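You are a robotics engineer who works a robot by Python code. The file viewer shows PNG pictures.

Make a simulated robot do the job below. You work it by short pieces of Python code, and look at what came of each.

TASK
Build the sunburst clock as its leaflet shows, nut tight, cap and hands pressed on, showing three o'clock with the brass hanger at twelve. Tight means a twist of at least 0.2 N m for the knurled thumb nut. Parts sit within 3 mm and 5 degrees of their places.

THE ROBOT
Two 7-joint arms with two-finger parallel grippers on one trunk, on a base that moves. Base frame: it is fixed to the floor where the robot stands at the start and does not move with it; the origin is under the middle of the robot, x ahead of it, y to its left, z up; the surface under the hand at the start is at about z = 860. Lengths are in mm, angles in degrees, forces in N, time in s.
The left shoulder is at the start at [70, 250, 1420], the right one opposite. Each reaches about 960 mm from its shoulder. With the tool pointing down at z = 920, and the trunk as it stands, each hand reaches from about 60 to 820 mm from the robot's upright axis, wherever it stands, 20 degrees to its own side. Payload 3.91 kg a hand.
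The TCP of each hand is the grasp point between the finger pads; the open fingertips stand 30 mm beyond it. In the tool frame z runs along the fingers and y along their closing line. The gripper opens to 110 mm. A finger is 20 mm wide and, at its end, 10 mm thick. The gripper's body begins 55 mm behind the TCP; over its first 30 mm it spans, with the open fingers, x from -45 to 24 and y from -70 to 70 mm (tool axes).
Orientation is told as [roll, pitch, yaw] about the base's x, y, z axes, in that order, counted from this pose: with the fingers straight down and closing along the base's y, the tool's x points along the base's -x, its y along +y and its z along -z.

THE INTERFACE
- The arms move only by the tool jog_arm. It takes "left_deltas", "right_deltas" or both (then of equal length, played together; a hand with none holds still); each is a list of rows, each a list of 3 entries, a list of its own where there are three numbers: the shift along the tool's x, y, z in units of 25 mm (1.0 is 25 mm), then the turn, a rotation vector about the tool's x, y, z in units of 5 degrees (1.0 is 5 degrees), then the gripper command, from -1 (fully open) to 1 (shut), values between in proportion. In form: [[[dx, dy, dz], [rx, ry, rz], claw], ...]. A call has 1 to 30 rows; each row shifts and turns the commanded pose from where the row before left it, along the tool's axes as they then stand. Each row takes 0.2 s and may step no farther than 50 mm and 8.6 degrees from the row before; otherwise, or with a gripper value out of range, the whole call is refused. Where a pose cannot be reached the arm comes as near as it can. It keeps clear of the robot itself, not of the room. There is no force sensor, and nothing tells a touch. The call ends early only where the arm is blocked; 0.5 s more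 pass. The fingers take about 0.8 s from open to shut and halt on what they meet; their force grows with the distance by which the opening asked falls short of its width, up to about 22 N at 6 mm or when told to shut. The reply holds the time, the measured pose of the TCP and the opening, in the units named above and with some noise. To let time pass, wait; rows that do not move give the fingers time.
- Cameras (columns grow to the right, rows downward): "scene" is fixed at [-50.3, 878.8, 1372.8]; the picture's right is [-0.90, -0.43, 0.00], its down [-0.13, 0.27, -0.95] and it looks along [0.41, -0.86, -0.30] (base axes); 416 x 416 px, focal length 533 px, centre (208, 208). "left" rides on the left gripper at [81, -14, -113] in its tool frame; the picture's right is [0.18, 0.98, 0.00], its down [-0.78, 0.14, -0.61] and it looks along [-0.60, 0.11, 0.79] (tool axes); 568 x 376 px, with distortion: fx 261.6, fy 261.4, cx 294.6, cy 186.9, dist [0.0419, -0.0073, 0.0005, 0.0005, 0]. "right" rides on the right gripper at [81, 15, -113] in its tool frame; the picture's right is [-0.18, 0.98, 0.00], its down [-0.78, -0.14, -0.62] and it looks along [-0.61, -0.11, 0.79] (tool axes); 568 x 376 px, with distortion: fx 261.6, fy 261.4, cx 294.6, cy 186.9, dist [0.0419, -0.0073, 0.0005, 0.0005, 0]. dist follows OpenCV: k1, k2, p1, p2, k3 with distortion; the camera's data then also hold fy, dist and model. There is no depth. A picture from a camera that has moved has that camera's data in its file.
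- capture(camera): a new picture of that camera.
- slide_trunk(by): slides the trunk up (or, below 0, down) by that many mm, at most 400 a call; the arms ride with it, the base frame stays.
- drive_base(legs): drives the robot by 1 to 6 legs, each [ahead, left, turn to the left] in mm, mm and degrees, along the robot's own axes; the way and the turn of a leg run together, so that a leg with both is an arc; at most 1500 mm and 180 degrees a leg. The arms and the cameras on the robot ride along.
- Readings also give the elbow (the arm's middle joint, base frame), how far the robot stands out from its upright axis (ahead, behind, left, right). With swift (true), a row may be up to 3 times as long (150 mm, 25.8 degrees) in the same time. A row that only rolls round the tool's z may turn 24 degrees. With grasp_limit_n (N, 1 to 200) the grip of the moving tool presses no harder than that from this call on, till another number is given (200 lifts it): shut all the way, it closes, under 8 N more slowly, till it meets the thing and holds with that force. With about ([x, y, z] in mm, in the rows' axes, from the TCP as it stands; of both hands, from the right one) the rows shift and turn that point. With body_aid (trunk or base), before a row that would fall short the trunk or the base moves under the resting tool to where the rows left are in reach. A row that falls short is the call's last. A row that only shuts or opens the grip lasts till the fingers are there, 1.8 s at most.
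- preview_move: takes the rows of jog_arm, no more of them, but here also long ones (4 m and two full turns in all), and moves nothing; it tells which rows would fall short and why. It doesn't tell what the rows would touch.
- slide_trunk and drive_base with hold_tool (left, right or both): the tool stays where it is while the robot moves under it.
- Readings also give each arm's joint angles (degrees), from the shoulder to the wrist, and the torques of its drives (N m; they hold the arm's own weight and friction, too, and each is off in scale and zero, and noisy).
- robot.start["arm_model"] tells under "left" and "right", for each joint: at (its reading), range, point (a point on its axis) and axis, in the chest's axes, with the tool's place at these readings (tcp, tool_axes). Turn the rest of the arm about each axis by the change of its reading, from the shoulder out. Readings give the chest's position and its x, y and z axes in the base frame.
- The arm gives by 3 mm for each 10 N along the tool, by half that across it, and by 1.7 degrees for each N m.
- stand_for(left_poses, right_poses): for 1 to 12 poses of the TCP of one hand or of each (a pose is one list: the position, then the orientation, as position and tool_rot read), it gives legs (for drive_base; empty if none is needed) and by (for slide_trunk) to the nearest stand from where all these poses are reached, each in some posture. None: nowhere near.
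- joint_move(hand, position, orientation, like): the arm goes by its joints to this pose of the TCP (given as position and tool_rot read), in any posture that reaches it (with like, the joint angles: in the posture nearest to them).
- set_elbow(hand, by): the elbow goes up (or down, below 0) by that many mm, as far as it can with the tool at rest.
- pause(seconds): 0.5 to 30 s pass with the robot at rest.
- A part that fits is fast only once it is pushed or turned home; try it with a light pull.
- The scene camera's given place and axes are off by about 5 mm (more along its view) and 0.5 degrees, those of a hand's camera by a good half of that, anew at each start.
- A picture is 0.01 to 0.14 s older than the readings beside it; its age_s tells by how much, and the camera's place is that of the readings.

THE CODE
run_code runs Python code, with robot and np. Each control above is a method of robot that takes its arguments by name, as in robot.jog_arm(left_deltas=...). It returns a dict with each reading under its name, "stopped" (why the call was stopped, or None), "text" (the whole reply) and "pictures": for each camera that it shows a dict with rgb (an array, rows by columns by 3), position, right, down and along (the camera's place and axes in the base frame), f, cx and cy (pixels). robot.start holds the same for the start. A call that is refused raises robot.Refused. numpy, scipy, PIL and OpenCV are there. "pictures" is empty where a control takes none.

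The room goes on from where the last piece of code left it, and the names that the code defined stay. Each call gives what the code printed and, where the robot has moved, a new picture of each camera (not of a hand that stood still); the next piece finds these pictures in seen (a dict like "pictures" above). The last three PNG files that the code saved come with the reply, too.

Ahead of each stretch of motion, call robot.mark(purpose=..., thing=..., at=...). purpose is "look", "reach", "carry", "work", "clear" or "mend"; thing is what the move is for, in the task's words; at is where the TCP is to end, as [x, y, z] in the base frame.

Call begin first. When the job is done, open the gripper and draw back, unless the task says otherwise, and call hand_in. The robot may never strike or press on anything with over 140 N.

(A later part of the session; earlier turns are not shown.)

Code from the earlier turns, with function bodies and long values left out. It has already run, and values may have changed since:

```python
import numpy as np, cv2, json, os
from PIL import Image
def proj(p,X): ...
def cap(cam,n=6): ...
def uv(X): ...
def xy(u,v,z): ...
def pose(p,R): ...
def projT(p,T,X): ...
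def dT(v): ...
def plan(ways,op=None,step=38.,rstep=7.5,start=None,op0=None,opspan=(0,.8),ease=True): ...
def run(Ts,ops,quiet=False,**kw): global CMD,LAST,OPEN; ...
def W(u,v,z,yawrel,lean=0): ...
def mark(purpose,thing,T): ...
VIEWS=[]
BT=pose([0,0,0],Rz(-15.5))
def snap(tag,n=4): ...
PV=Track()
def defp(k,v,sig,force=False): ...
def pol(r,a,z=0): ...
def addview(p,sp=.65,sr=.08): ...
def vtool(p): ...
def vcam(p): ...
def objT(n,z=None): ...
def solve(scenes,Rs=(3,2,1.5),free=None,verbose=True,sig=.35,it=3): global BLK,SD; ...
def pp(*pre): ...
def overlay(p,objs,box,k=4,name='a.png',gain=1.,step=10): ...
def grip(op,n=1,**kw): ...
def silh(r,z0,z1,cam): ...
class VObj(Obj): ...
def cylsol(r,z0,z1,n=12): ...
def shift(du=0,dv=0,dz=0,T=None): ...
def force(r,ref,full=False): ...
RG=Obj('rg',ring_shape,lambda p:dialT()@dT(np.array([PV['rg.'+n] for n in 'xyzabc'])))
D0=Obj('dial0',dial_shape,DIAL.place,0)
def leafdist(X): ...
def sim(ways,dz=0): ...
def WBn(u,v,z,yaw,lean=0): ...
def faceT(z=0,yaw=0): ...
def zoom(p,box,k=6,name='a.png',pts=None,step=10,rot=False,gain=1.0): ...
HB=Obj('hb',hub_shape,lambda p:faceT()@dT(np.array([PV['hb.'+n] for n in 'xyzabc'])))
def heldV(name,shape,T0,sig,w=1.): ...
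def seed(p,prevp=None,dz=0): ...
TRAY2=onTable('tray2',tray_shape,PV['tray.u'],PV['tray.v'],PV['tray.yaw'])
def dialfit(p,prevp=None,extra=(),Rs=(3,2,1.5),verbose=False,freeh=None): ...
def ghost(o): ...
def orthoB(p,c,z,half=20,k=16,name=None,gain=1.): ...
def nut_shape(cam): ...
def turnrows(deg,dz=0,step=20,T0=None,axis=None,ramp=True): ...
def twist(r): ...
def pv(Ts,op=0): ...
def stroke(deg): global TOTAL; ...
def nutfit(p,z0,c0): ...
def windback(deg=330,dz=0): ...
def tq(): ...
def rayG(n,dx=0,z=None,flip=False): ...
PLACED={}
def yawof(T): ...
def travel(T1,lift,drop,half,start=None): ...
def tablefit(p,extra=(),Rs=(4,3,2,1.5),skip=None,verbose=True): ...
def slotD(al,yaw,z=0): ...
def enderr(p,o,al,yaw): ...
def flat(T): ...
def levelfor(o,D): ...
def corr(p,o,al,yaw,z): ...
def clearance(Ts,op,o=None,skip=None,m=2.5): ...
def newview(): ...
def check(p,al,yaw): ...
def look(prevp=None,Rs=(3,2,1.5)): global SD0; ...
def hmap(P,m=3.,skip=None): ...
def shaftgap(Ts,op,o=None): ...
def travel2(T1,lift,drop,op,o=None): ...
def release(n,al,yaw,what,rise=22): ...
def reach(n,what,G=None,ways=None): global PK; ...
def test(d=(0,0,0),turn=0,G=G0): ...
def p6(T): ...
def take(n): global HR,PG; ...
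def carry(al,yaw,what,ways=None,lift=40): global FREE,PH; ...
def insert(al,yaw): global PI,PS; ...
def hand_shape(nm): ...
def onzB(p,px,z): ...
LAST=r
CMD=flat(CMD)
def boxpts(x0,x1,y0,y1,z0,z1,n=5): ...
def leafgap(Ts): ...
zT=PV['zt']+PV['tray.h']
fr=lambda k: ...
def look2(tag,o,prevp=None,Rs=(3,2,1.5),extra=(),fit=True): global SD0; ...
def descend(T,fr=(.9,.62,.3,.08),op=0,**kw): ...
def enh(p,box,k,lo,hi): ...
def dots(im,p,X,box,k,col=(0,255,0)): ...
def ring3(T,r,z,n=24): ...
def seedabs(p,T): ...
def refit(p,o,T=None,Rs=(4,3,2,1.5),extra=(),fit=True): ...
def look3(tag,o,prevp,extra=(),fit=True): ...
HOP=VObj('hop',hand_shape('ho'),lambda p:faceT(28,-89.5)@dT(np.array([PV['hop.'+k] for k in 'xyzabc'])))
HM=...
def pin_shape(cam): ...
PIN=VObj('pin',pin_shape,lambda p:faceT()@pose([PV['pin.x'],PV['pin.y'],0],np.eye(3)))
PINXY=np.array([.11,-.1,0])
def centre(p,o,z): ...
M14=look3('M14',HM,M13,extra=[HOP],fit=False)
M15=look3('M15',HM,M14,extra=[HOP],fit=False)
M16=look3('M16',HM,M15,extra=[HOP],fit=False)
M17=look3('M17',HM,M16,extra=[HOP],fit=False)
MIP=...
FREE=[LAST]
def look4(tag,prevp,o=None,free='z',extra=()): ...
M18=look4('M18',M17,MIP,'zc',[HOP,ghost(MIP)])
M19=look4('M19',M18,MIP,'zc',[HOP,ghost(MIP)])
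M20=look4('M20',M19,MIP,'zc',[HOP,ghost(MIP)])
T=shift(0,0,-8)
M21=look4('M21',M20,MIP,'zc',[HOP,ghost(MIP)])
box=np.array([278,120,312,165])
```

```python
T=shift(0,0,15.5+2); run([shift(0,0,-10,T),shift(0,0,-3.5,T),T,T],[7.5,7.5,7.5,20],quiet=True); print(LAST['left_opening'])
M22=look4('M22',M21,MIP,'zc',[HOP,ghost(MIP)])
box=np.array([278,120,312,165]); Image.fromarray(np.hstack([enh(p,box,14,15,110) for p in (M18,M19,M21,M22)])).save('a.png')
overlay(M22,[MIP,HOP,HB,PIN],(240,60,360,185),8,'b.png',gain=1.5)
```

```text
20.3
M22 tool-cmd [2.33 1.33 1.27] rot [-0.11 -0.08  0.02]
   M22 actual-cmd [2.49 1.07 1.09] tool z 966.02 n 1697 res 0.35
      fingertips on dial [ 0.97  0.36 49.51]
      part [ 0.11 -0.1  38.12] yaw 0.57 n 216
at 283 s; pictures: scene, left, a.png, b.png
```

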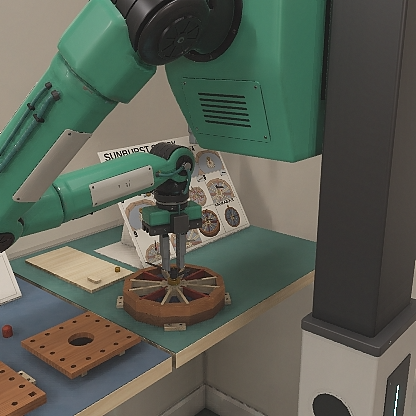

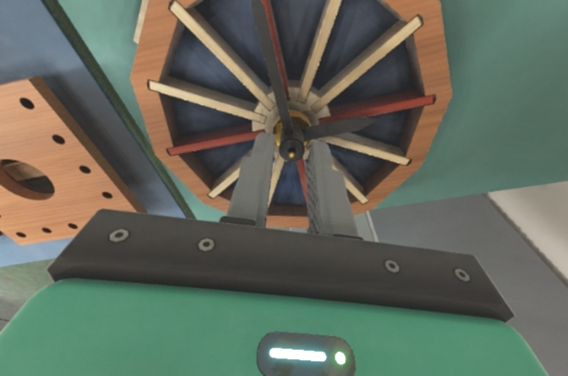

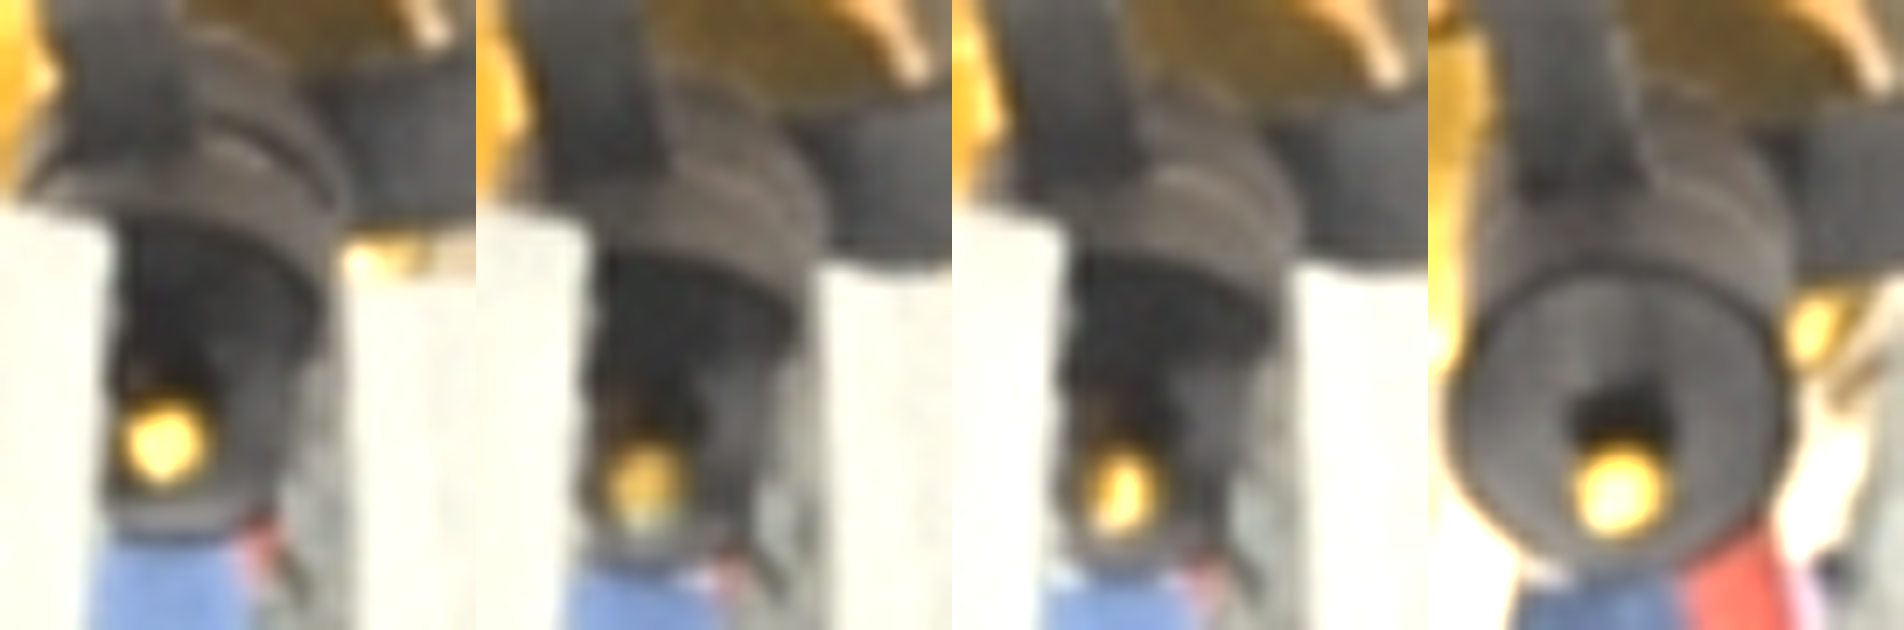

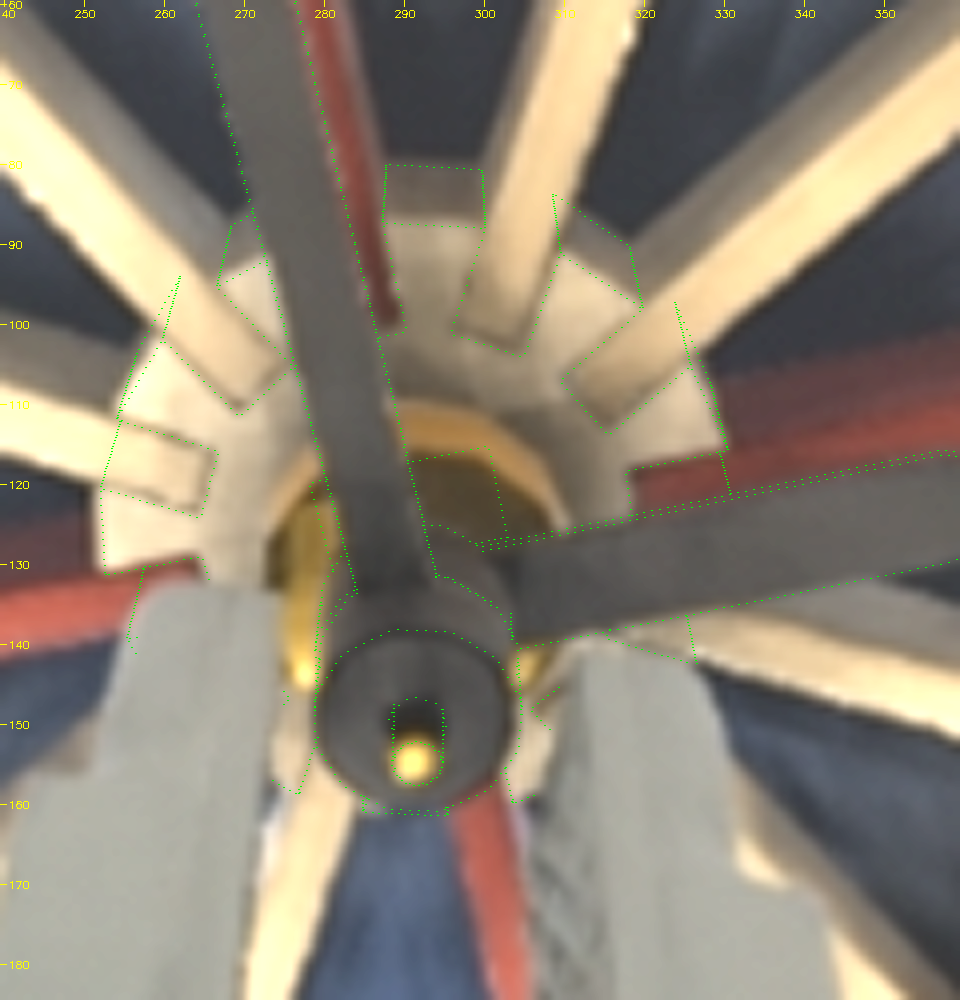

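```python
T=shift(-.8,-.35,-8.6); run([shift(0,0,5,T),shift(0,0,1.2,T),T],[20]*3,quiet=True)
M23=look4('M23',M22,MIP,'zc',[HOP,ghost(MIP)])
X=np.linalg.inv(vtool(M23))@MIP.place(M23); print(X[:3,3]); assert abs(X[1,3])<.9
T=CMD@pose([0,X[1,3],0],np.eye(3)); run([T],[0],quiet=True,grasp_limit_n=12); FREE=[LAST]; print(LAST['left_opening'])
M24=look4('M24',M23,MIP,'zc',[HOP,ghost(MIP)])
mark('work','minute hand',CMD); T=shift(0,0,1.1); run([shift(0,0,.55),T],[0]*2,quiet=True); print('force',force(LAST,FREE)[0],LAST['left_opening'])
M25=look4('M25',M24,MIP,'zc',[HOP,ghost(MIP)])
box=np.array([278,124,312,169]); Image.fromarray(np.hstack([enh(p,box,14,15,110) for p in (M23,M24,M25)])).save('a.png')
```

```text
M23 tool-cmd [0.57 0.31 1.37] rot [-0.13 -0.07 -0.  ]
   M23 actual-cmd [2.09 1.05 1.82] tool z 958.14 n 1748 res 0.38
      fingertips on dial [-0.23 -0.01 41.63]
      part [ 0.11 -0.1  37.91] yaw 0.62 n 227
[ 0.21 -0.09 34.92]
14.6
M24 tool-cmd [1.07 1.25 1.67] rot [ 0.14 -0.24 -0.06]
   M24 actual-cmd [1.56 1.33 1.39] tool z 957.72 n 1747 res 0.37
      fingertips on dial [-0.79  0.5  41.21]
      part [ 0.11 -0.1  38.55] yaw 0.36 n 214
force [-0.   -1.53 -5.19] 14.6
M25 tool-cmd [1.04 1.24 0.54] rot [ 0.08 -0.26 -0.06]
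   M25 actual-cmd [1.57 1.36 0.31] tool z 957.73 n 1750 res 0.38
      fingertips on dial [-0.79  0.52 41.23]
      part [ 0.11 -0.1  38.6 ] yaw 0.38 n 214
at 285 s; pictures: scene, left, a.png
```

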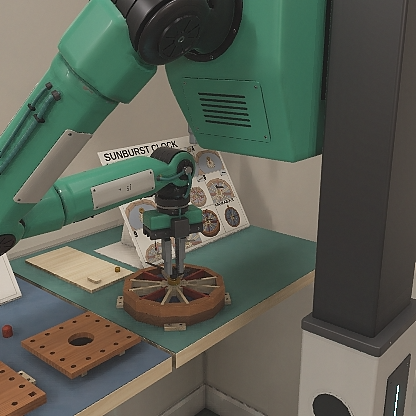

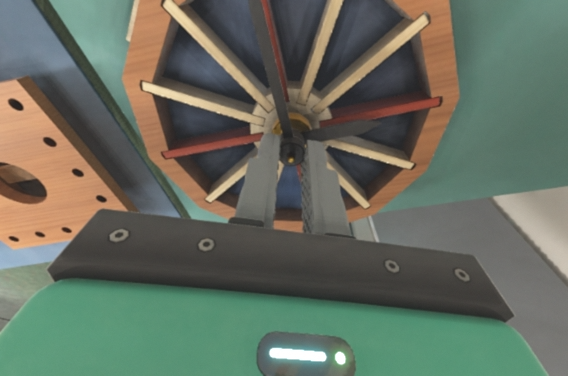

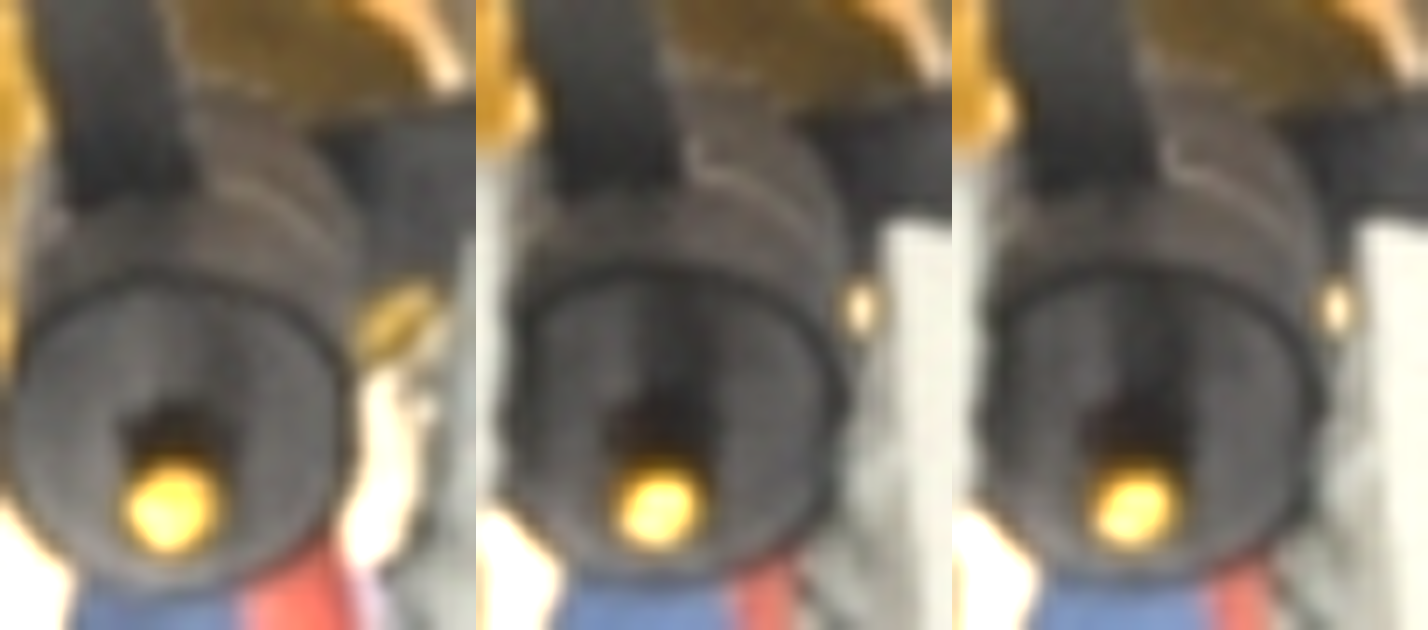

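```python
T=shift(.3,-.55,0); run([T],[0],quiet=True); print('force',force(LAST,FREE)[0],LAST['left_opening'])
M26=look4('M26',M25,MIP,'zc',[HOP,ghost(MIP)])
box=np.array([278,124,312,169]); Image.fromarray(np.hstack([enh(p,box,14,15,110) for p in (M24,M25,M26)])).save('a.png')
```

```text
force [-0.37  3.75 -1.92] 14.6
M26 tool-cmd [ 0.41  1.72 -0.04] rot [ 0.2  -0.29 -0.03]
   M26 actual-cmd [1.28 1.83 0.32] tool z 957.74 n 1763 res 0.36
      fingertips on dial [-0.78  0.53 41.24]
      part [ 0.11 -0.1  38.54] yaw 0.50 n 212
at 285 s; pictures: scene, a.png
```

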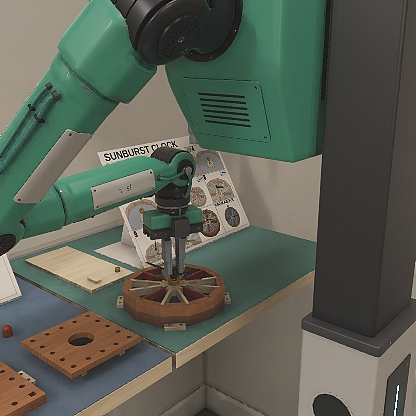

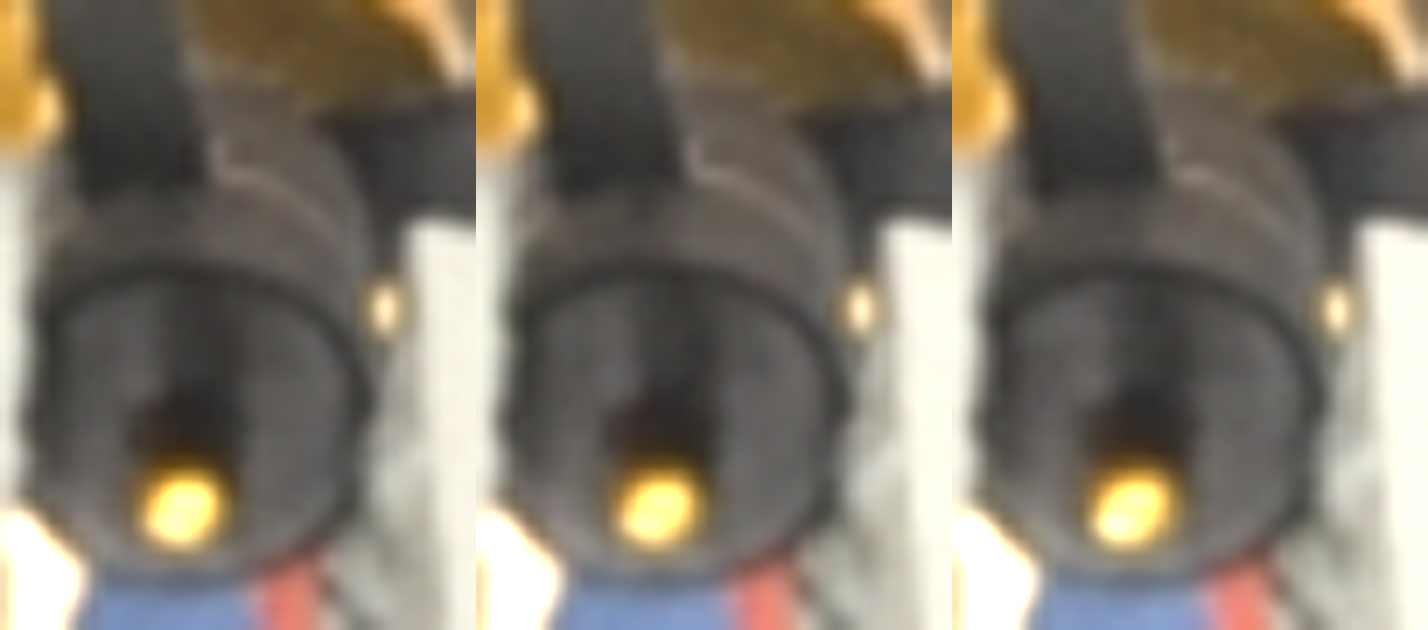

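```python
T=shift(0,0,19); mark('clear','minute hand',T)
run([CMD.copy(),shift(0,0,7),shift(0,0,16),T],[24]*4,quiet=True,grasp_limit_n=200); print(LAST['time'],LAST['left_opening'])
M27=snap('M27'); addview(M27); seed(M27); refit(M27,None,None,(5,3,2,1.5),extra=[HOP,MIP])
VT={p['tag']:p for p in VIEWS}; ims=[]
for t in ['C3','C6','F31','F46','H7','H12']:
    p=VT[t]; q=projT(p,vcam(p),np.array([[617.5,100,870.]]))[0].round().astype(int); q=np.maximum(q,[18,18]); ims.append(zoom(p,(q[0]-18,q[1]-18,q[0]+18,q[1]+18),9,None))
Image.fromarray(np.hstack(ims)).save('a.png'); pp('cap')
S8=cap('scene',12); zoom(S8,(105,258,130,280),30,'b.png')
im=cv2.resize(S8['rgb'],None,fx=3,fy=3,interpolation=cv2.INTER_CUBIC)
for X in np.linspace([585,47.5,861],[735,47.5,1121],20):
    a=np.array(proj(S8,xy(*X))).ravel(); cv2.circle(im,(int(a[0]*3+1),int(a[1]*3+1)),2,(255,0,0),-1)
Image.fromarray(im[330:1000,150:850]).save('c.png')
```

```text
286.6 24.3
M27 tool-cmd [0.94 0.68 1.54] rot [-0.08 -0.   -0.02]
   M27 actual-cmd [1.3  0.68 1.34] tool z 977.76 n 1888 res 0.41
cap.R=6.50(0.00)  cap.h=9.00(0.00)  cap0.u=617.50(0.00)  cap0.v=102.00(0.00)  cap0.yaw=0.00(0.00)
at 287 s; pictures: scene, left, a.png, b.png, c.png
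```

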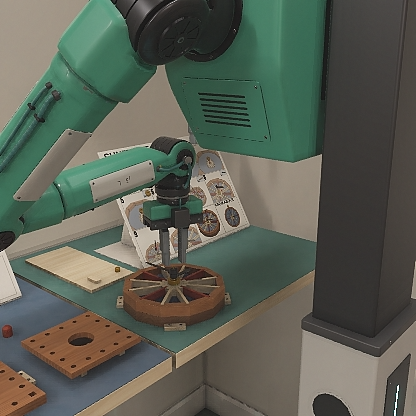

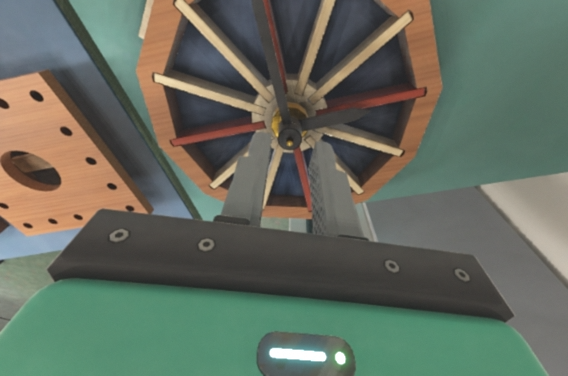

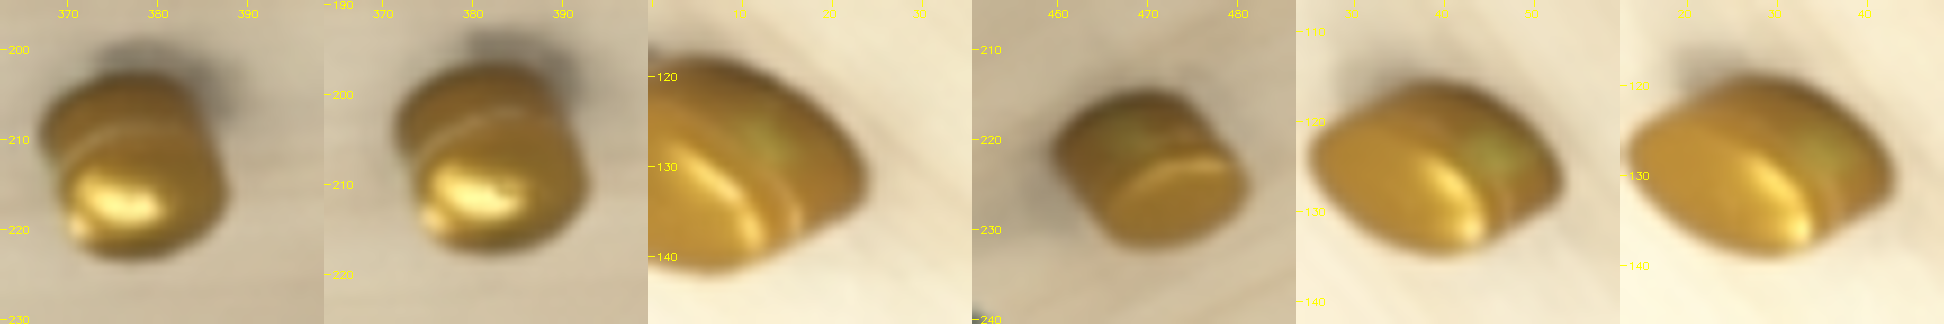

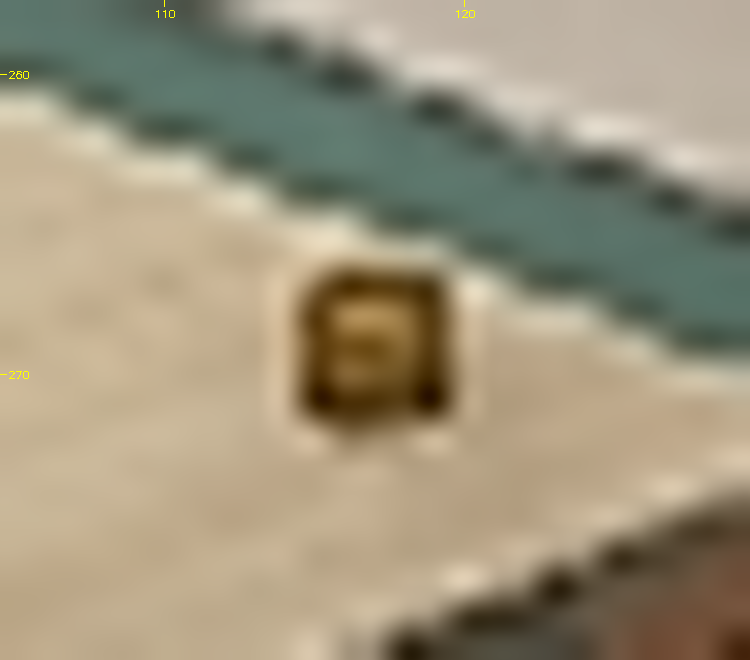

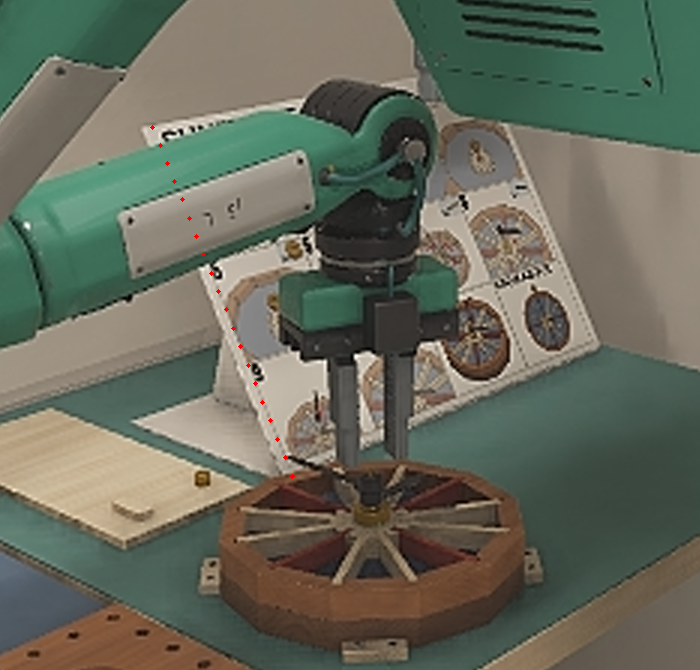

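```python
def cap_shape2(cam):
    R,h=PV['cap.R'],PV['cap.h']; a0=np.degrees(np.arctan2(cam[1],cam[0]))
    def arc(z,a1,a2,n): 
        P=[pol(R*(1+1/np.cos(np.radians((a2-a1)/n/2)))/2,a0+a,z) for a in np.linspace(a1,a2,n+1)]; return [(P[i],P[i+1]) for i in range(n)]
    return np.array(arc(0,-87,87,5)+arc(h,93,267,5)+silh(R,0,h,cam)),[cylsol(R*.97,0,h,16)]
defp('cap0.z',.4,.4,True); PV['cap0.v']=100
CAP1=VObj('cap0',cap_shape2,lambda p:objT('cap0',zT+PV['cap0.z']))
tg=['C6','C7','F29','F30','F44','F45','F46','H4','H7','H12','H16']
solve([(VT[t],[CAP1]) for t in tg],(3,2,1.5),free=lambda k:k in('cap0.u','cap0.v','cap0.z','cap.R','cap.h')); pp('cap')
ims=[]
for t in ['C6','F29','F46','H7','H16']:
    p=VT[t]; q=projT(p,vcam(p),np.array([[617.5,100,870.]]))[0].round().astype(int); q=np.maximum(q,[20,20]); ims.append(overlay(p,[CAP1],(q[0]-20,q[1]-20,q[0]+20,q[1]+20),9,None))
Image.fromarray(np.hstack(ims)).save('a.png')
print('leaflet corner from F72',onzB(VT['F72'],[184,164.5],861),'raw scene: shaft px',proj(S8,(BT@faceT(22))[:3,3]))
GP=np.vstack([boxpts(-26,26,-58,58,-100,-55,7),boxpts(-47,-24,-22,22,-110,-55),boxpts(-38,38,-45,45,-150,-100),boxpts(24,75,-30,2,-135,-100),boxpts(66,114,-37,7,-152,-100),boxpts(-12,12,-30,30,-55,32),boxpts(-45,45,-45,45,-240,-150)])
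for y in (65,72,80,88):
    G=W(PV['cap0.u'],PV['cap0.v'],899.5,y); ways=[W(520,110,972,y+18),W(600,103,940,y),shift(0,0,22,G),G]; Ts,ops=plan(ways,step=36); print(y,leafgap(Ts))
```

```text
C6/cap0 n14 r0.25  C7/cap0 n14 r0.65  F29/cap0 n16 r0.70  F30/cap0 n17 r0.45  F44/cap0 n12 r0.37  F45/cap0 n12 r0.39  F46/cap0 n12 r0.55  H4/cap0 n13 r0.77  H7/cap0 n14 r1.06  H12/cap0 n15 r1.07  H16/cap0 n13 r1.15
cap.R=6.47(0.04)  cap.h=8.64(0.14)  cap0.u=618.33(0.07)  cap0.v=99.95(0.03)  cap0.yaw=0.00(0.00)  cap0.z=0.33(0.10)
leaflet corner from F72 [586.66  46.13 861.  ] raw scene: shaft px [[176.91 278.64]]
65 [  4. 184. 204.]
72 [  9. 183. 204.]
80 [ 10. 181. 206.]
88 [ 10. 180. 209.]
at 287 s; pictures: a.png
```

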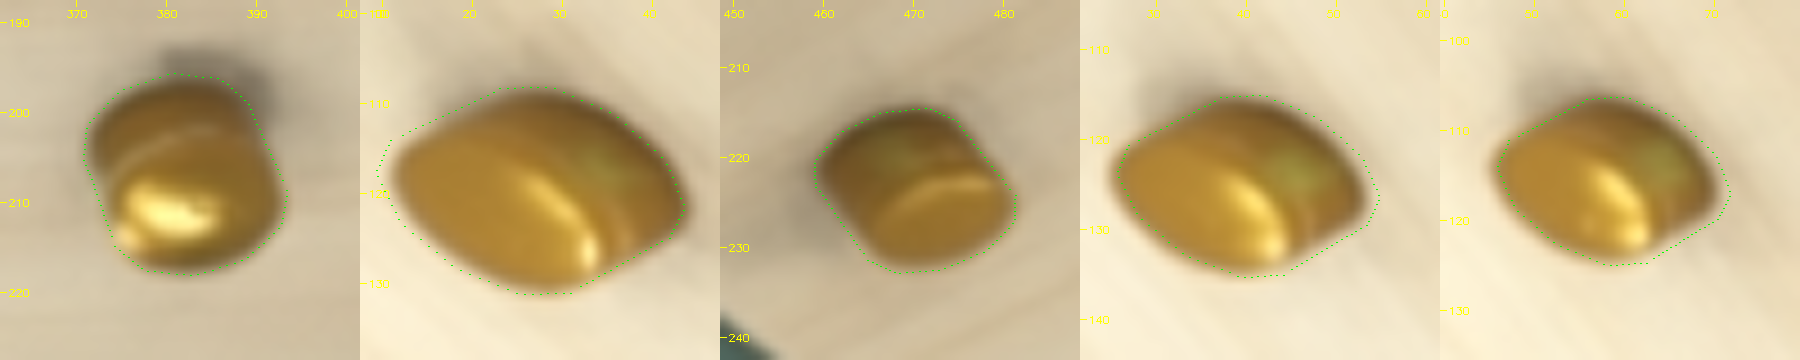

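```python
PARTS={'rail':boxpts(-26,26,-58,58,-100,-55,9),'box':boxpts(-47,-24,-22,22,-110,-55),'house':boxpts(-38,38,-45,45,-150,-100),'arm':boxpts(24,75,-30,2,-135,-100),'cam':boxpts(66,114,-37,7,-152,-100),'wrist':boxpts(-45,45,-45,45,-240,-150)}
def graspT(y,ln,zc=4.5,depth=28.3):
    T=WBn(0,0,0,y,ln); T[:3,3]=np.array([PV['cap0.u'],PV['cap0.v'],zT+.4+zc])-T[:3,2]*depth; return T
for y,ln in [(80,0),(88,0),(95,0),(80,6),(80,-6),(88,8),(88,-8),(245,0),(255,0),(265,0),(255,6),(255,-6),(265,6),(265,-6)]:
    T=graspT(y,ln); print(y,ln,T[:3,2].round(2),{k:int(leafdist(X@T[:3,:3].T+T[:3,3])[0]) for k,X in PARTS.items()})
```

```text
80 0 [ 0.  0. -1.] {'rail': 17, 'box': 72, 'house': 10, 'arm': 22, 'cam': 18, 'wrist': 33}
88 0 [ 0.  0. -1.] {'rail': 24, 'box': 75, 'house': 13, 'arm': 16, 'cam': 10, 'wrist': 28}
95 0 [ 0.  0. -1.] {'rail': 27, 'box': 77, 'house': 18, 'arm': 8, 'cam': 0, 'wrist': 25}
80 6 [-0.02 -0.1  -0.99] {'rail': 30, 'box': 81, 'house': 21, 'arm': 25, 'cam': 19, 'wrist': 37}
80 -6 [ 0.02  0.1  -0.99] {'rail': 6, 'box': 61, 'house': 7, 'arm': 20, 'cam': 16, 'wrist': 31}
88 8 [-0.   -0.14 -0.99] {'rail': 37, 'box': 87, 'house': 31, 'arm': 20, 'cam': 14, 'wrist': 42}
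88 -8 [ 0.    0.14 -0.99] {'rail': 7, 'box': 61, 'house': 1, 'arm': 11, 'cam': 3, 'wrist': 24}
245 0 [ 0.  0. -1.] {'rail': 4, 'box': 16, 'house': 19, 'arm': 79, 'cam': 109, 'wrist': 40}
255 0 [ 0.  0. -1.] {'rail': 12, 'box': 10, 'house': 11, 'arm': 82, 'cam': 116, 'wrist': 37}
265 0 [ 0.  0. -1.] {'rail': 22, 'box': 4, 'house': 11, 'arm': 84, 'cam': 121, 'wrist': 30}
255 6 [ 0.03  0.1  -0.99] {'rail': 1, 'box': 8, 'house': 11, 'arm': 72, 'cam': 104, 'wrist': 35}
255 -6 [-0.03 -0.1  -0.99] {'rail': 25, 'box': 14, 'house': 19, 'arm': 92, 'cam': 127, 'wrist': 38}
265 6 [ 0.01  0.1  -0.99] {'rail': 10, 'box': 0, 'house': 3, 'arm': 73, 'cam': 109, 'wrist': 28}
265 -6 [-0.01 -0.1  -0.99] {'rail': 33, 'box': 13, 'house': 24, 'arm': 95, 'cam': 132, 'wrist': 37}
at 287 s; pictures: none, as the robot has not moved
```

```python
GP=np.vstack([PARTS[k] for k in('rail','box','arm','cam')]+[np.array([np.r_[pol(36,a)[:2],z] for a in range(0,360,20) for z in np.linspace(-240,-100,8)])])
GC=W(PV['cap0.u'],PV['cap0.v']+.5,zT+34.0,80); Gh=shift(0,0,12,GC)
ways=[W(525,110,972,108),W(603,103,942,82),shift(0,0,23,GC),Gh]; Ts,ops=plan(ways,step=36); t=pv(Ts,24); g=leafgap(Ts+[GC]); print(len(Ts),t,g); sim(ways); assert 'every' in t and g[0]>=15
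mark('reach','brass cap',GC); run(Ts,ops)
K1=snap('K1'); addview(K1); seedabs(K1,K1['tool'])
solve([(K1,[CAP1,TRAY2])],(5,3,2,1.5),free=lambda k:k.startswith('K1.'))
solve([(K1,[CAP1])],(2,1.5,1.2),free=lambda k:k in('cap0.u','cap0.v')); pp('cap')
print(vtool(K1)[:3,3]-uv(CMD[:3,3]),(np.linalg.inv(vtool(K1))@CAP1.place(K1))[:3,3])
overlay(K1,[CAP1,TRAY2],(240,90,350,180),10,'a.png')
```

```text
13 every row is in reach [ 17. 180. 206.]
 sim [  56.   20.  -95.  109. -126.   85.   20.] 0.0 elbow [ 521.  478. 1206.] wrist [ 525.  110. 1162.] forearm to leaflets [212. 298.] wrist [124. 274.]
 sim [  61.   17.  -98.   94. -120.   77.  -15.] 0.0 elbow [ 542.  456. 1228.] wrist [ 603.  103. 1132.] forearm to leaflets [132. 250.] wrist [ 60. 230.]
 sim [  60.   15.  -99.   89. -120.   74.  -20.] 0.0 elbow [ 542.  446. 1223.] wrist [ 618.  100. 1112.] forearm to leaflets [110. 238.] wrist [ 52. 223.]
 sim [  59.   15.  -99.   88. -120.   73.  -20.] 0.0 elbow [ 539.  443. 1218.] wrist [ 618.  100. 1101.] forearm to leaflets [105. 234.] wrist [ 52. 221.]
t 289.7 cmd uv [618.33 100.45 911.44] rpy [ 0.   0.  64.5] open 24.3
   read-cmd [0.97 2.18 2.16] cam-cmd [0.97 2.18 2.16] rot [-0.1 -0.1 -0.2]
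   q [59.7, 15.5, -99.6, 89.1, -120.3, 73.5, -19.2] tau [22.38, -2.17, 9.16, 5.1, 0.31, 0.29, -0.18] elbow [ 542.  446. 1221.] chest z 1418.6
K1 tool-cmd [1.76 2.   0.71] rot [-0.12 -0.07 -0.19]
K1/cap0 n11 r0.18  K1/tray2 n107 r0.30
K1/cap0 n11 r0.18
cap.R=6.47(0.00)  cap.h=8.64(0.00)  cap0.u=618.23(0.10)  cap0.v=99.94(0.12)  cap0.yaw=0.00(0.00)  cap0.z=0.33(0.00)
[1.02 1.27 0.25] [ 1.99  0.66 45.92]
at 290 s; pictures: scene, left, a.png
```

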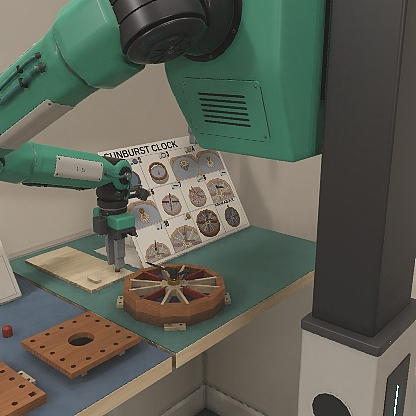

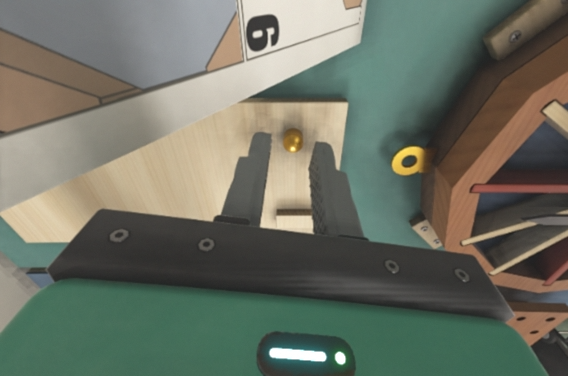

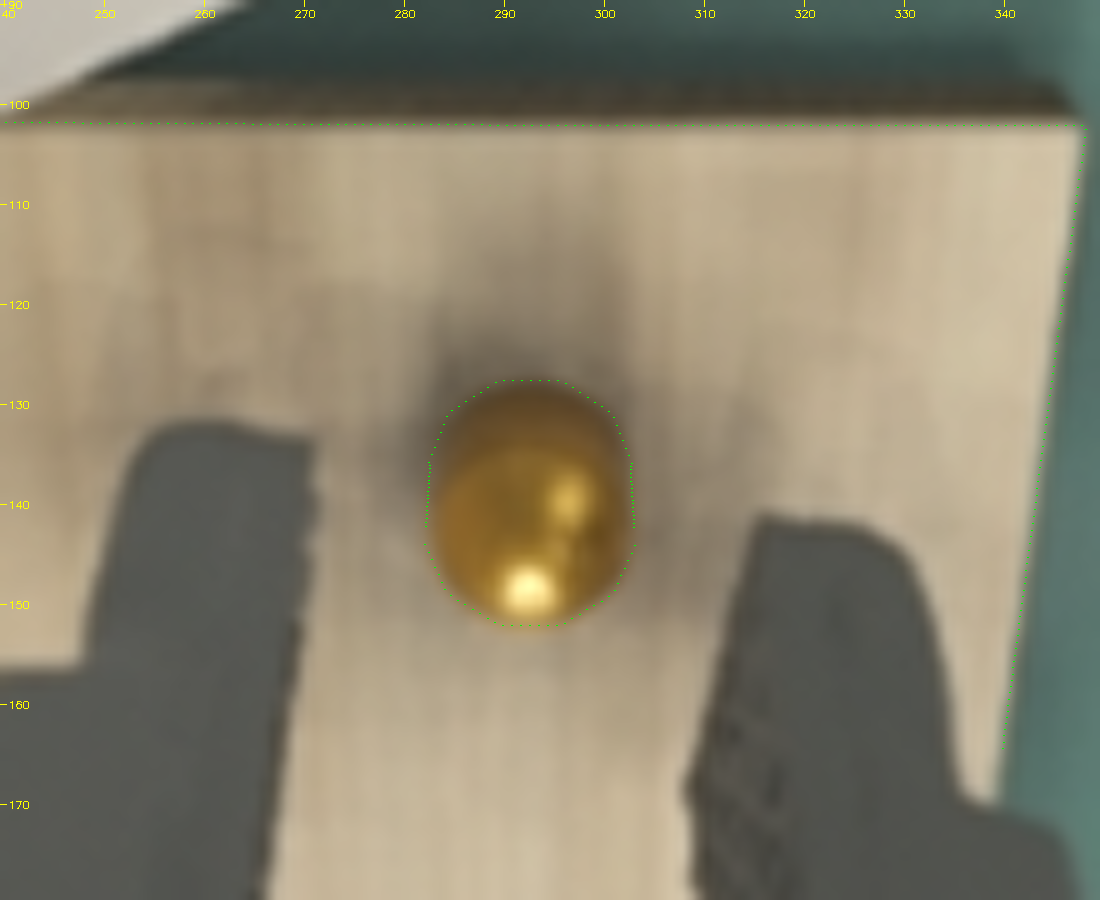

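```python
def sidefit(p,prevp):
    addview(p)
    if prevp is not None: seed(p,prevp)
    solve([(p,[TRAY2,RG,D0,CAP1]+list(PLACED.values()))],(3,2,1.5),free=lambda k:k.startswith(p['tag']+'.'))
    print('   ',vtool(p)[:3,3]-uv(p['cmd'][:3,3]),'z read',p['tool'][2,3],'vis',vtool(p)[2,3],'cap in tool',(np.linalg.inv(vtool(p))@CAP1.place(p))[:3,3])
sidefit(K1,None)
X=(np.linalg.inv(vtool(K1))@CAP1.place(K1))[:3,3]
T=CMD@pose([X[0]-.8,X[1],X[2]-33.2],np.eye(3))
run([shift(0,0,8.5,T),shift(0,0,3.5,T),shift(0,0,.7,T),T],[24,23,21.5,20],quiet=True)
K2=snap('K2'); sidefit(K2,K1); X=(np.linalg.inv(vtool(K2))@CAP1.place(K2))[:3,3]; assert 32<X[2]<34.6 and abs(X[1])<1.5
grip(0,grasp_limit_n=15)
K3=snap('K3',10); addview(K3); seed(K3,K2); solve([(K3,[TRAY2,RG,D0]+list(PLACED.values()))],(3,2,1.5),free=lambda k:k.startswith('K3.'))
H=np.linalg.inv(vtool(K3))@CAP1.place(K3); print(H[:3,3]); H[1,3]=0
HC=heldV('hca',cap_shape2,H,(.7,.15,.1,.01,.01,.01))
solve([(K3,[HC])],(2,1.5,1.2),free=lambda k:k.startswith('hca.')); pp('hca'); print(HC.rel()[:3,3])
a=overlay(K2,[CAP1],(265,125,320,180),14,None); b=overlay(K3,[HC],(265,125,320,180),14,None); Image.fromarray(np.hstack([a,b])).save('a.png')
```

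```text
K1/tray2 n106 r0.67  K1/rg n326 r0.26  K1/cap0 n11 r0.84  K1/pr4 n75 r0.53  K1/pr3 n27 r0.43  K1/pr12 n78 r0.21  K1/pr1 n98 r0.33  K1/pr2 n26 r0.75
    [ 1.57  1.6  -0.54] z read 912.1529353835276 vis 910.8980674176918 cap in tool [ 2.53  1.12 45.13]
K2 tool-cmd [0.48 0.97 0.94] rot [-0.11 -0.02 -0.13]
K2/tray2 n96 r0.47  K2/rg n278 r0.23  K2/cap0 n12 r0.87  K2/pr4 n70 r0.56  K2/pr3 n14 r0.53  K2/pr12 n74 r0.44  K2/pr1 n91 r0.23  K2/pr2 n9 r0.77
    [1.36 1.36 0.22] z read 900.4477461981764 vis 899.7320978260994 cap in tool [ 0.44 -0.16 33.97]
t 292.1 cmd uv [616.92  98.94 899.51] rpy [ 0.   0.  64.5] open 12.0
   read-cmd [-0.13  1.13  1.89] cam-cmd [-0.13  1.13  1.89] rot [-0.3  0.  -0.1]
   q [58.9, 14.9, -100.0, 87.6, -120.7, 72.7, -19.5] tau [22.47, -2.37, 8.87, 5.31, 0.27, 0.17, -0.14] elbow [ 541.  441. 1213.] chest z 1418.6
K3 tool-cmd [1.15 1.37 1.15] rot [-0.27 -0.02 -0.12]
K3/tray2 n87 r0.31  K3/rg n278 r0.21  K3/pr4 n68 r0.44  K3/pr3 n18 r0.55  K3/pr12 n72 r0.39  K3/pr1 n90 r0.20  K3/pr2 n10 r0.83
[ 0.36  0.69 34.3 ]
K3/hca n6 r0.35
hca.x=0.12(0.19)  hca.y=0.10(0.12)  hca.z=0.03(0.10)  hca.a=-0.00(0.01)  hca.b=0.00(0.01)  hca.c=0.00(0.01)
[ 0.24 -0.1  34.27]
at 292 s; pictures: scene, left, a.png
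```

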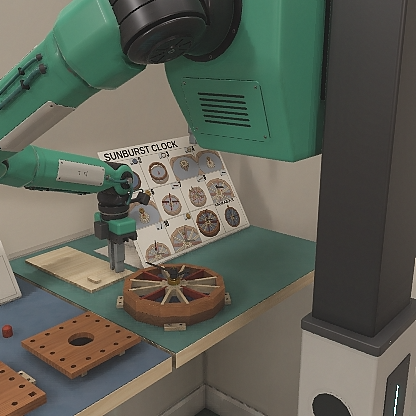

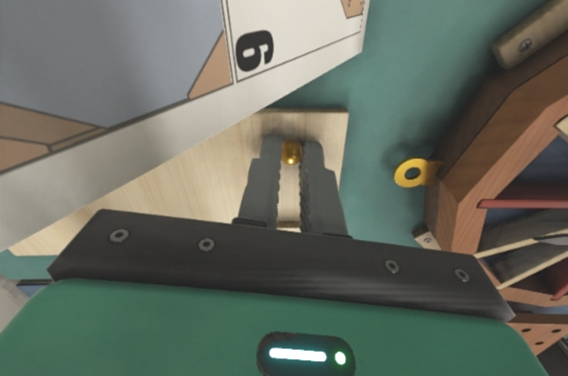

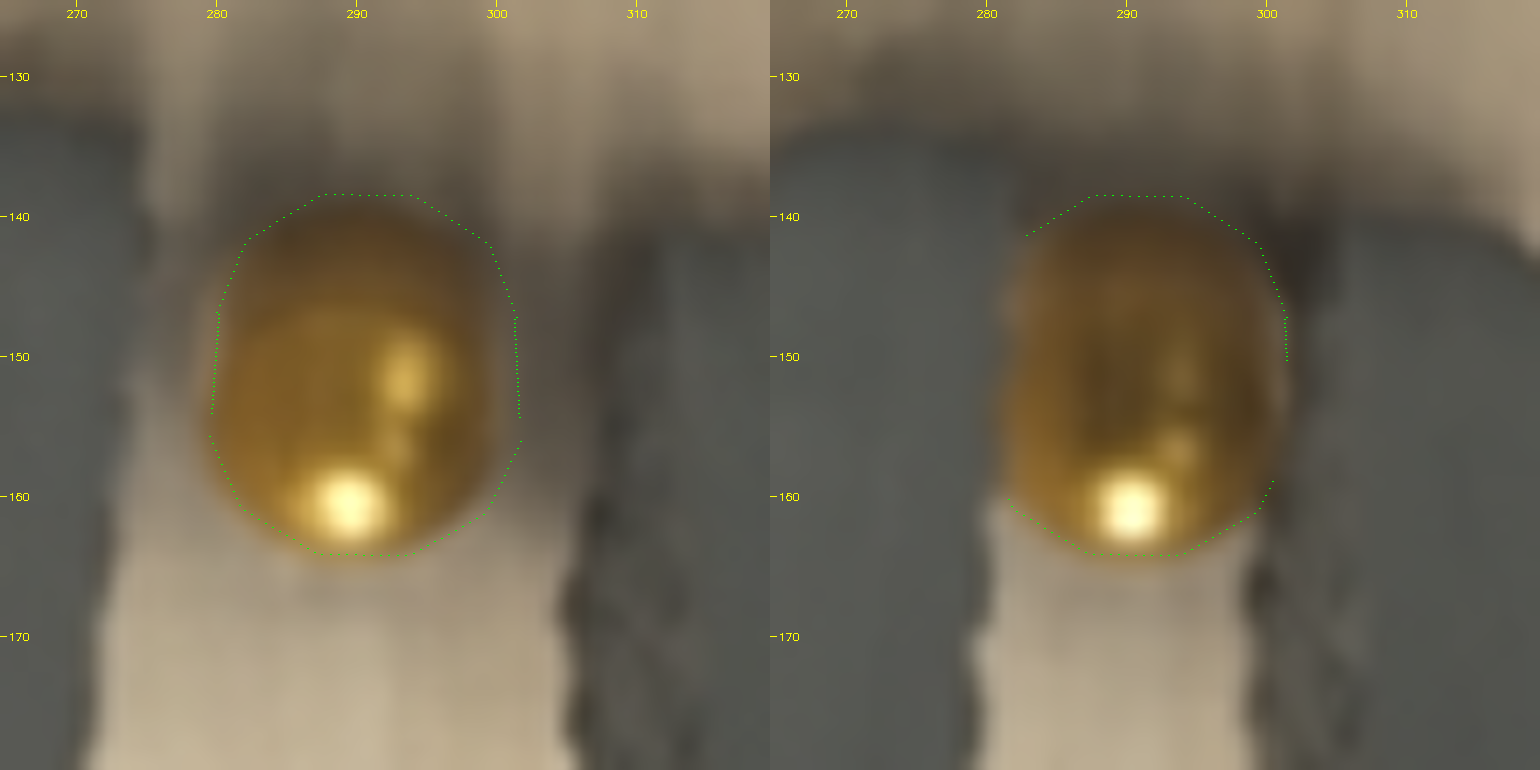

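```python
T1=BT@WBn(0,0,0,80); Tb=WBn(0,0,0,80); Tb[:3,3]=faceT(56.3)[:3,3]+PINXY-Tb[:3,:3]@HC.rel()[:3,3]-[.9,.5,0]; T1=BT@Tb
ways=[shift(0,0,22),W(585,104,952,80),W(505,109,977,80),shift(18,0,6,T1),shift(0,0,2,T1)]
Ts,ops=plan(ways,step=33); Ts.append(T1); ops.append(0); t=pv(Ts,0); g=leafgap(Ts); print(len(Ts),t,g); assert 'every' in t and g[0]>=14
mark('carry','brass cap',shift(0,0,-9,T1)); run(Ts,ops); FREE=[LAST]
K4=snap('K4',10); addview(K4); seed(K4); refit(K4,HC,None,(6,4,3,2,1.5),extra=[HOP,MIP],fit=False)
a=overlay(K4,[HC,HOP,MIP,PIN],(265,115,320,180),14,None); b=zoom(K4,(265,115,320,180),14,None,gain=1.3); Image.fromarray(np.hstack([a,b])).save('a.png')
```

```text
10 every row is in reach [ 15. 182. 207.]
t 294.4 cmd uv [421.44 113.56 975.87] rpy [ 0.   0.  64.5] open 12.0
   read-cmd [1.57 0.12 1.43] cam-cmd [1.57 0.12 1.43] rot [-0.3  0.  -0.1]
   q [55.9, 18.7, -104.7, 121.7, -130.8, 87.4, 8.6] tau [16.48, -1.89, 7.29, 7.08, 0.24, 0.14, -0.16] elbow [ 521.  470. 1200.] chest z 1418.6
K4 tool-cmd [ 2.26 -0.27  1.08] rot [-0.26 -0.09 -0.1 ]
   K4 actual-cmd [1.14 0.1  0.94] tool z 976.81 n 1835 res 0.42
      part on dial [ 0.3  -0.33 57.24] yaw -0.28 tilt [-0.26 -0.14] held [ 0.12  0.1   0.03 -0.    0.    0.  ]
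at 294 s; pictures: scene, left, a.png
```

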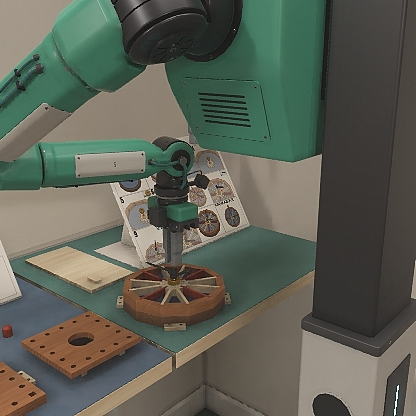

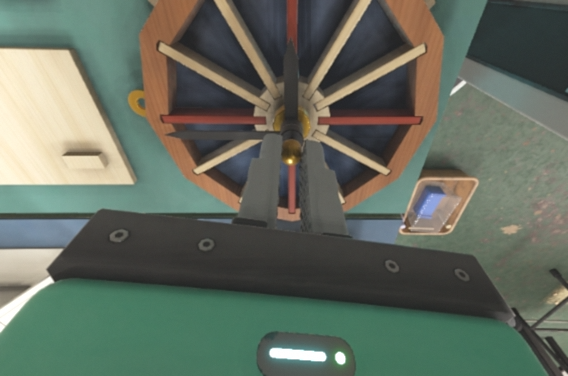

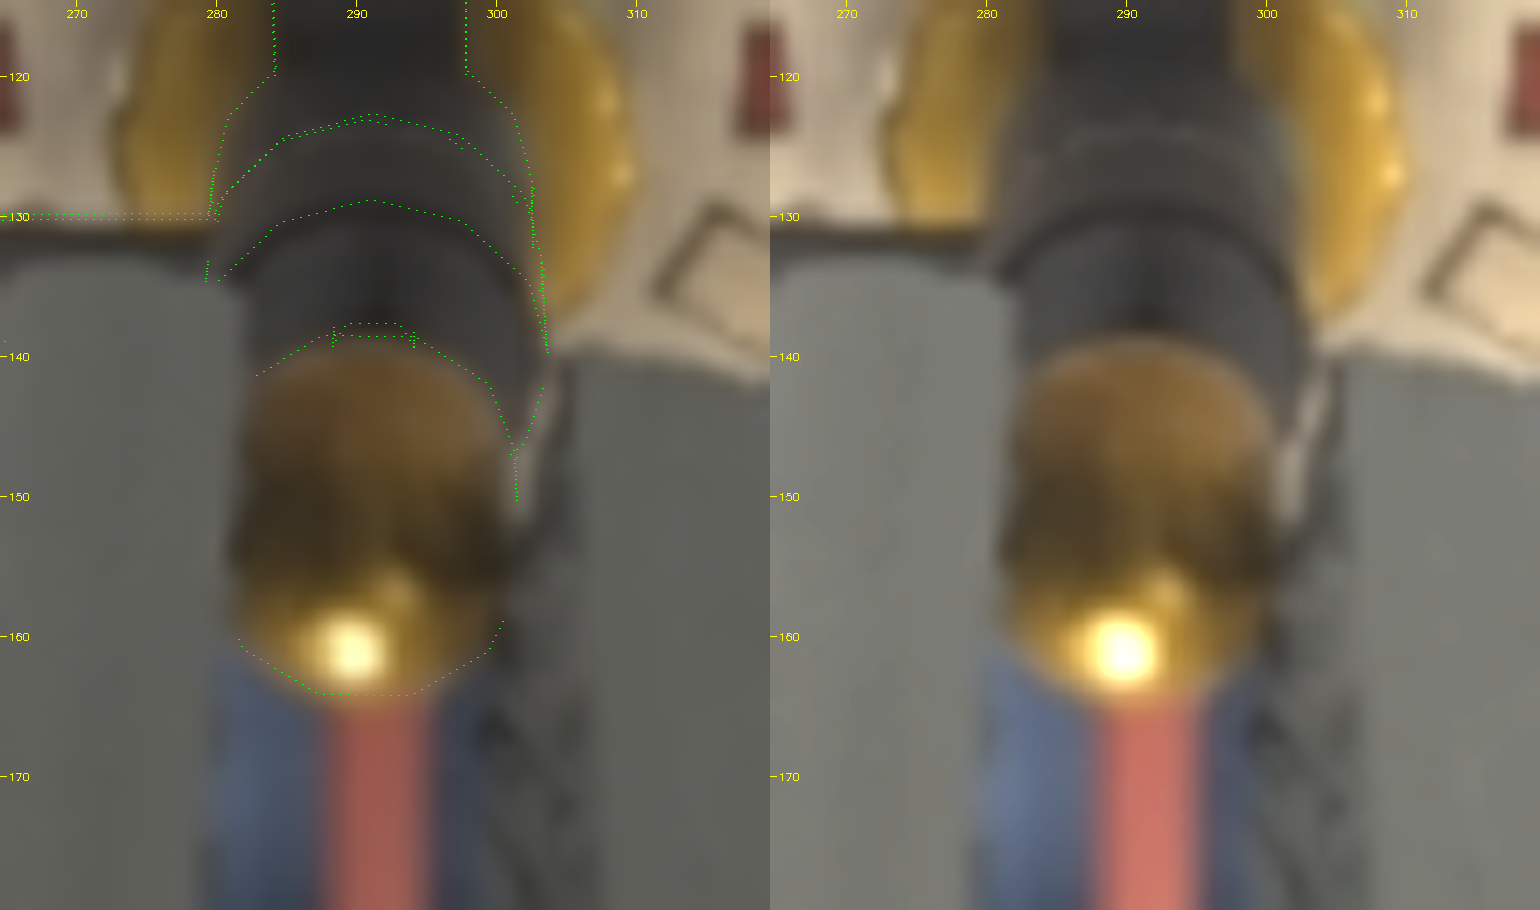

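```python
H=HC.rel().copy(); H[:3,3]=[.1,-.05,34.1]; HC=heldV('hca',cap_shape2,H,(.1,.1,.1,.01,.01,.01))
T=centre(K4,HC,54.9); run([shift(0,0,1.2,T),T],[0,0],quiet=True); FREE.append(LAST)
K5=look3('K5',HC,K4,extra=[HOP,MIP],fit=False)
T=centre(K5,HC,51.6); run([shift(0,0,2.9,T),shift(0,0,1.4,T),T],[0]*3,quiet=True); print('force',force(LAST,FREE)[0])
K6=look3('K6',HC,K5,extra=[HOP,MIP],fit=False)
Image.fromarray(np.hstack([zoom(p,(270,120,312,172),14,None,gain=1.4) for p in (K4,K5,K6)])).save('a.png')
```

```text
K5 tool-cmd [1.94 0.88 1.23] rot [-0.26 -0.08 -0.14]
   K5 actual-cmd [1.36 0.55 0.97] tool z 974.33 n 1858 res 0.42
      part on dial [ 0.33  0.35 54.93] yaw -0.27 tilt [-0.25 -0.13] held [0. 0. 0. 0. 0. 0.]
force [0.28 0.12 0.73]
K6 tool-cmd [1.73 0.75 0.73] rot [-0.26 -0.06 -0.11]
   K6 actual-cmd [1.43 0.52 1.06] tool z 971.09 n 1895 res 0.43
      part on dial [ 0.18 -0.15 51.69] yaw -0.27 tilt [-0.24 -0.11] held [0. 0. 0. 0. 0. 0.]
at 296 s; pictures: scene, left, a.png
```

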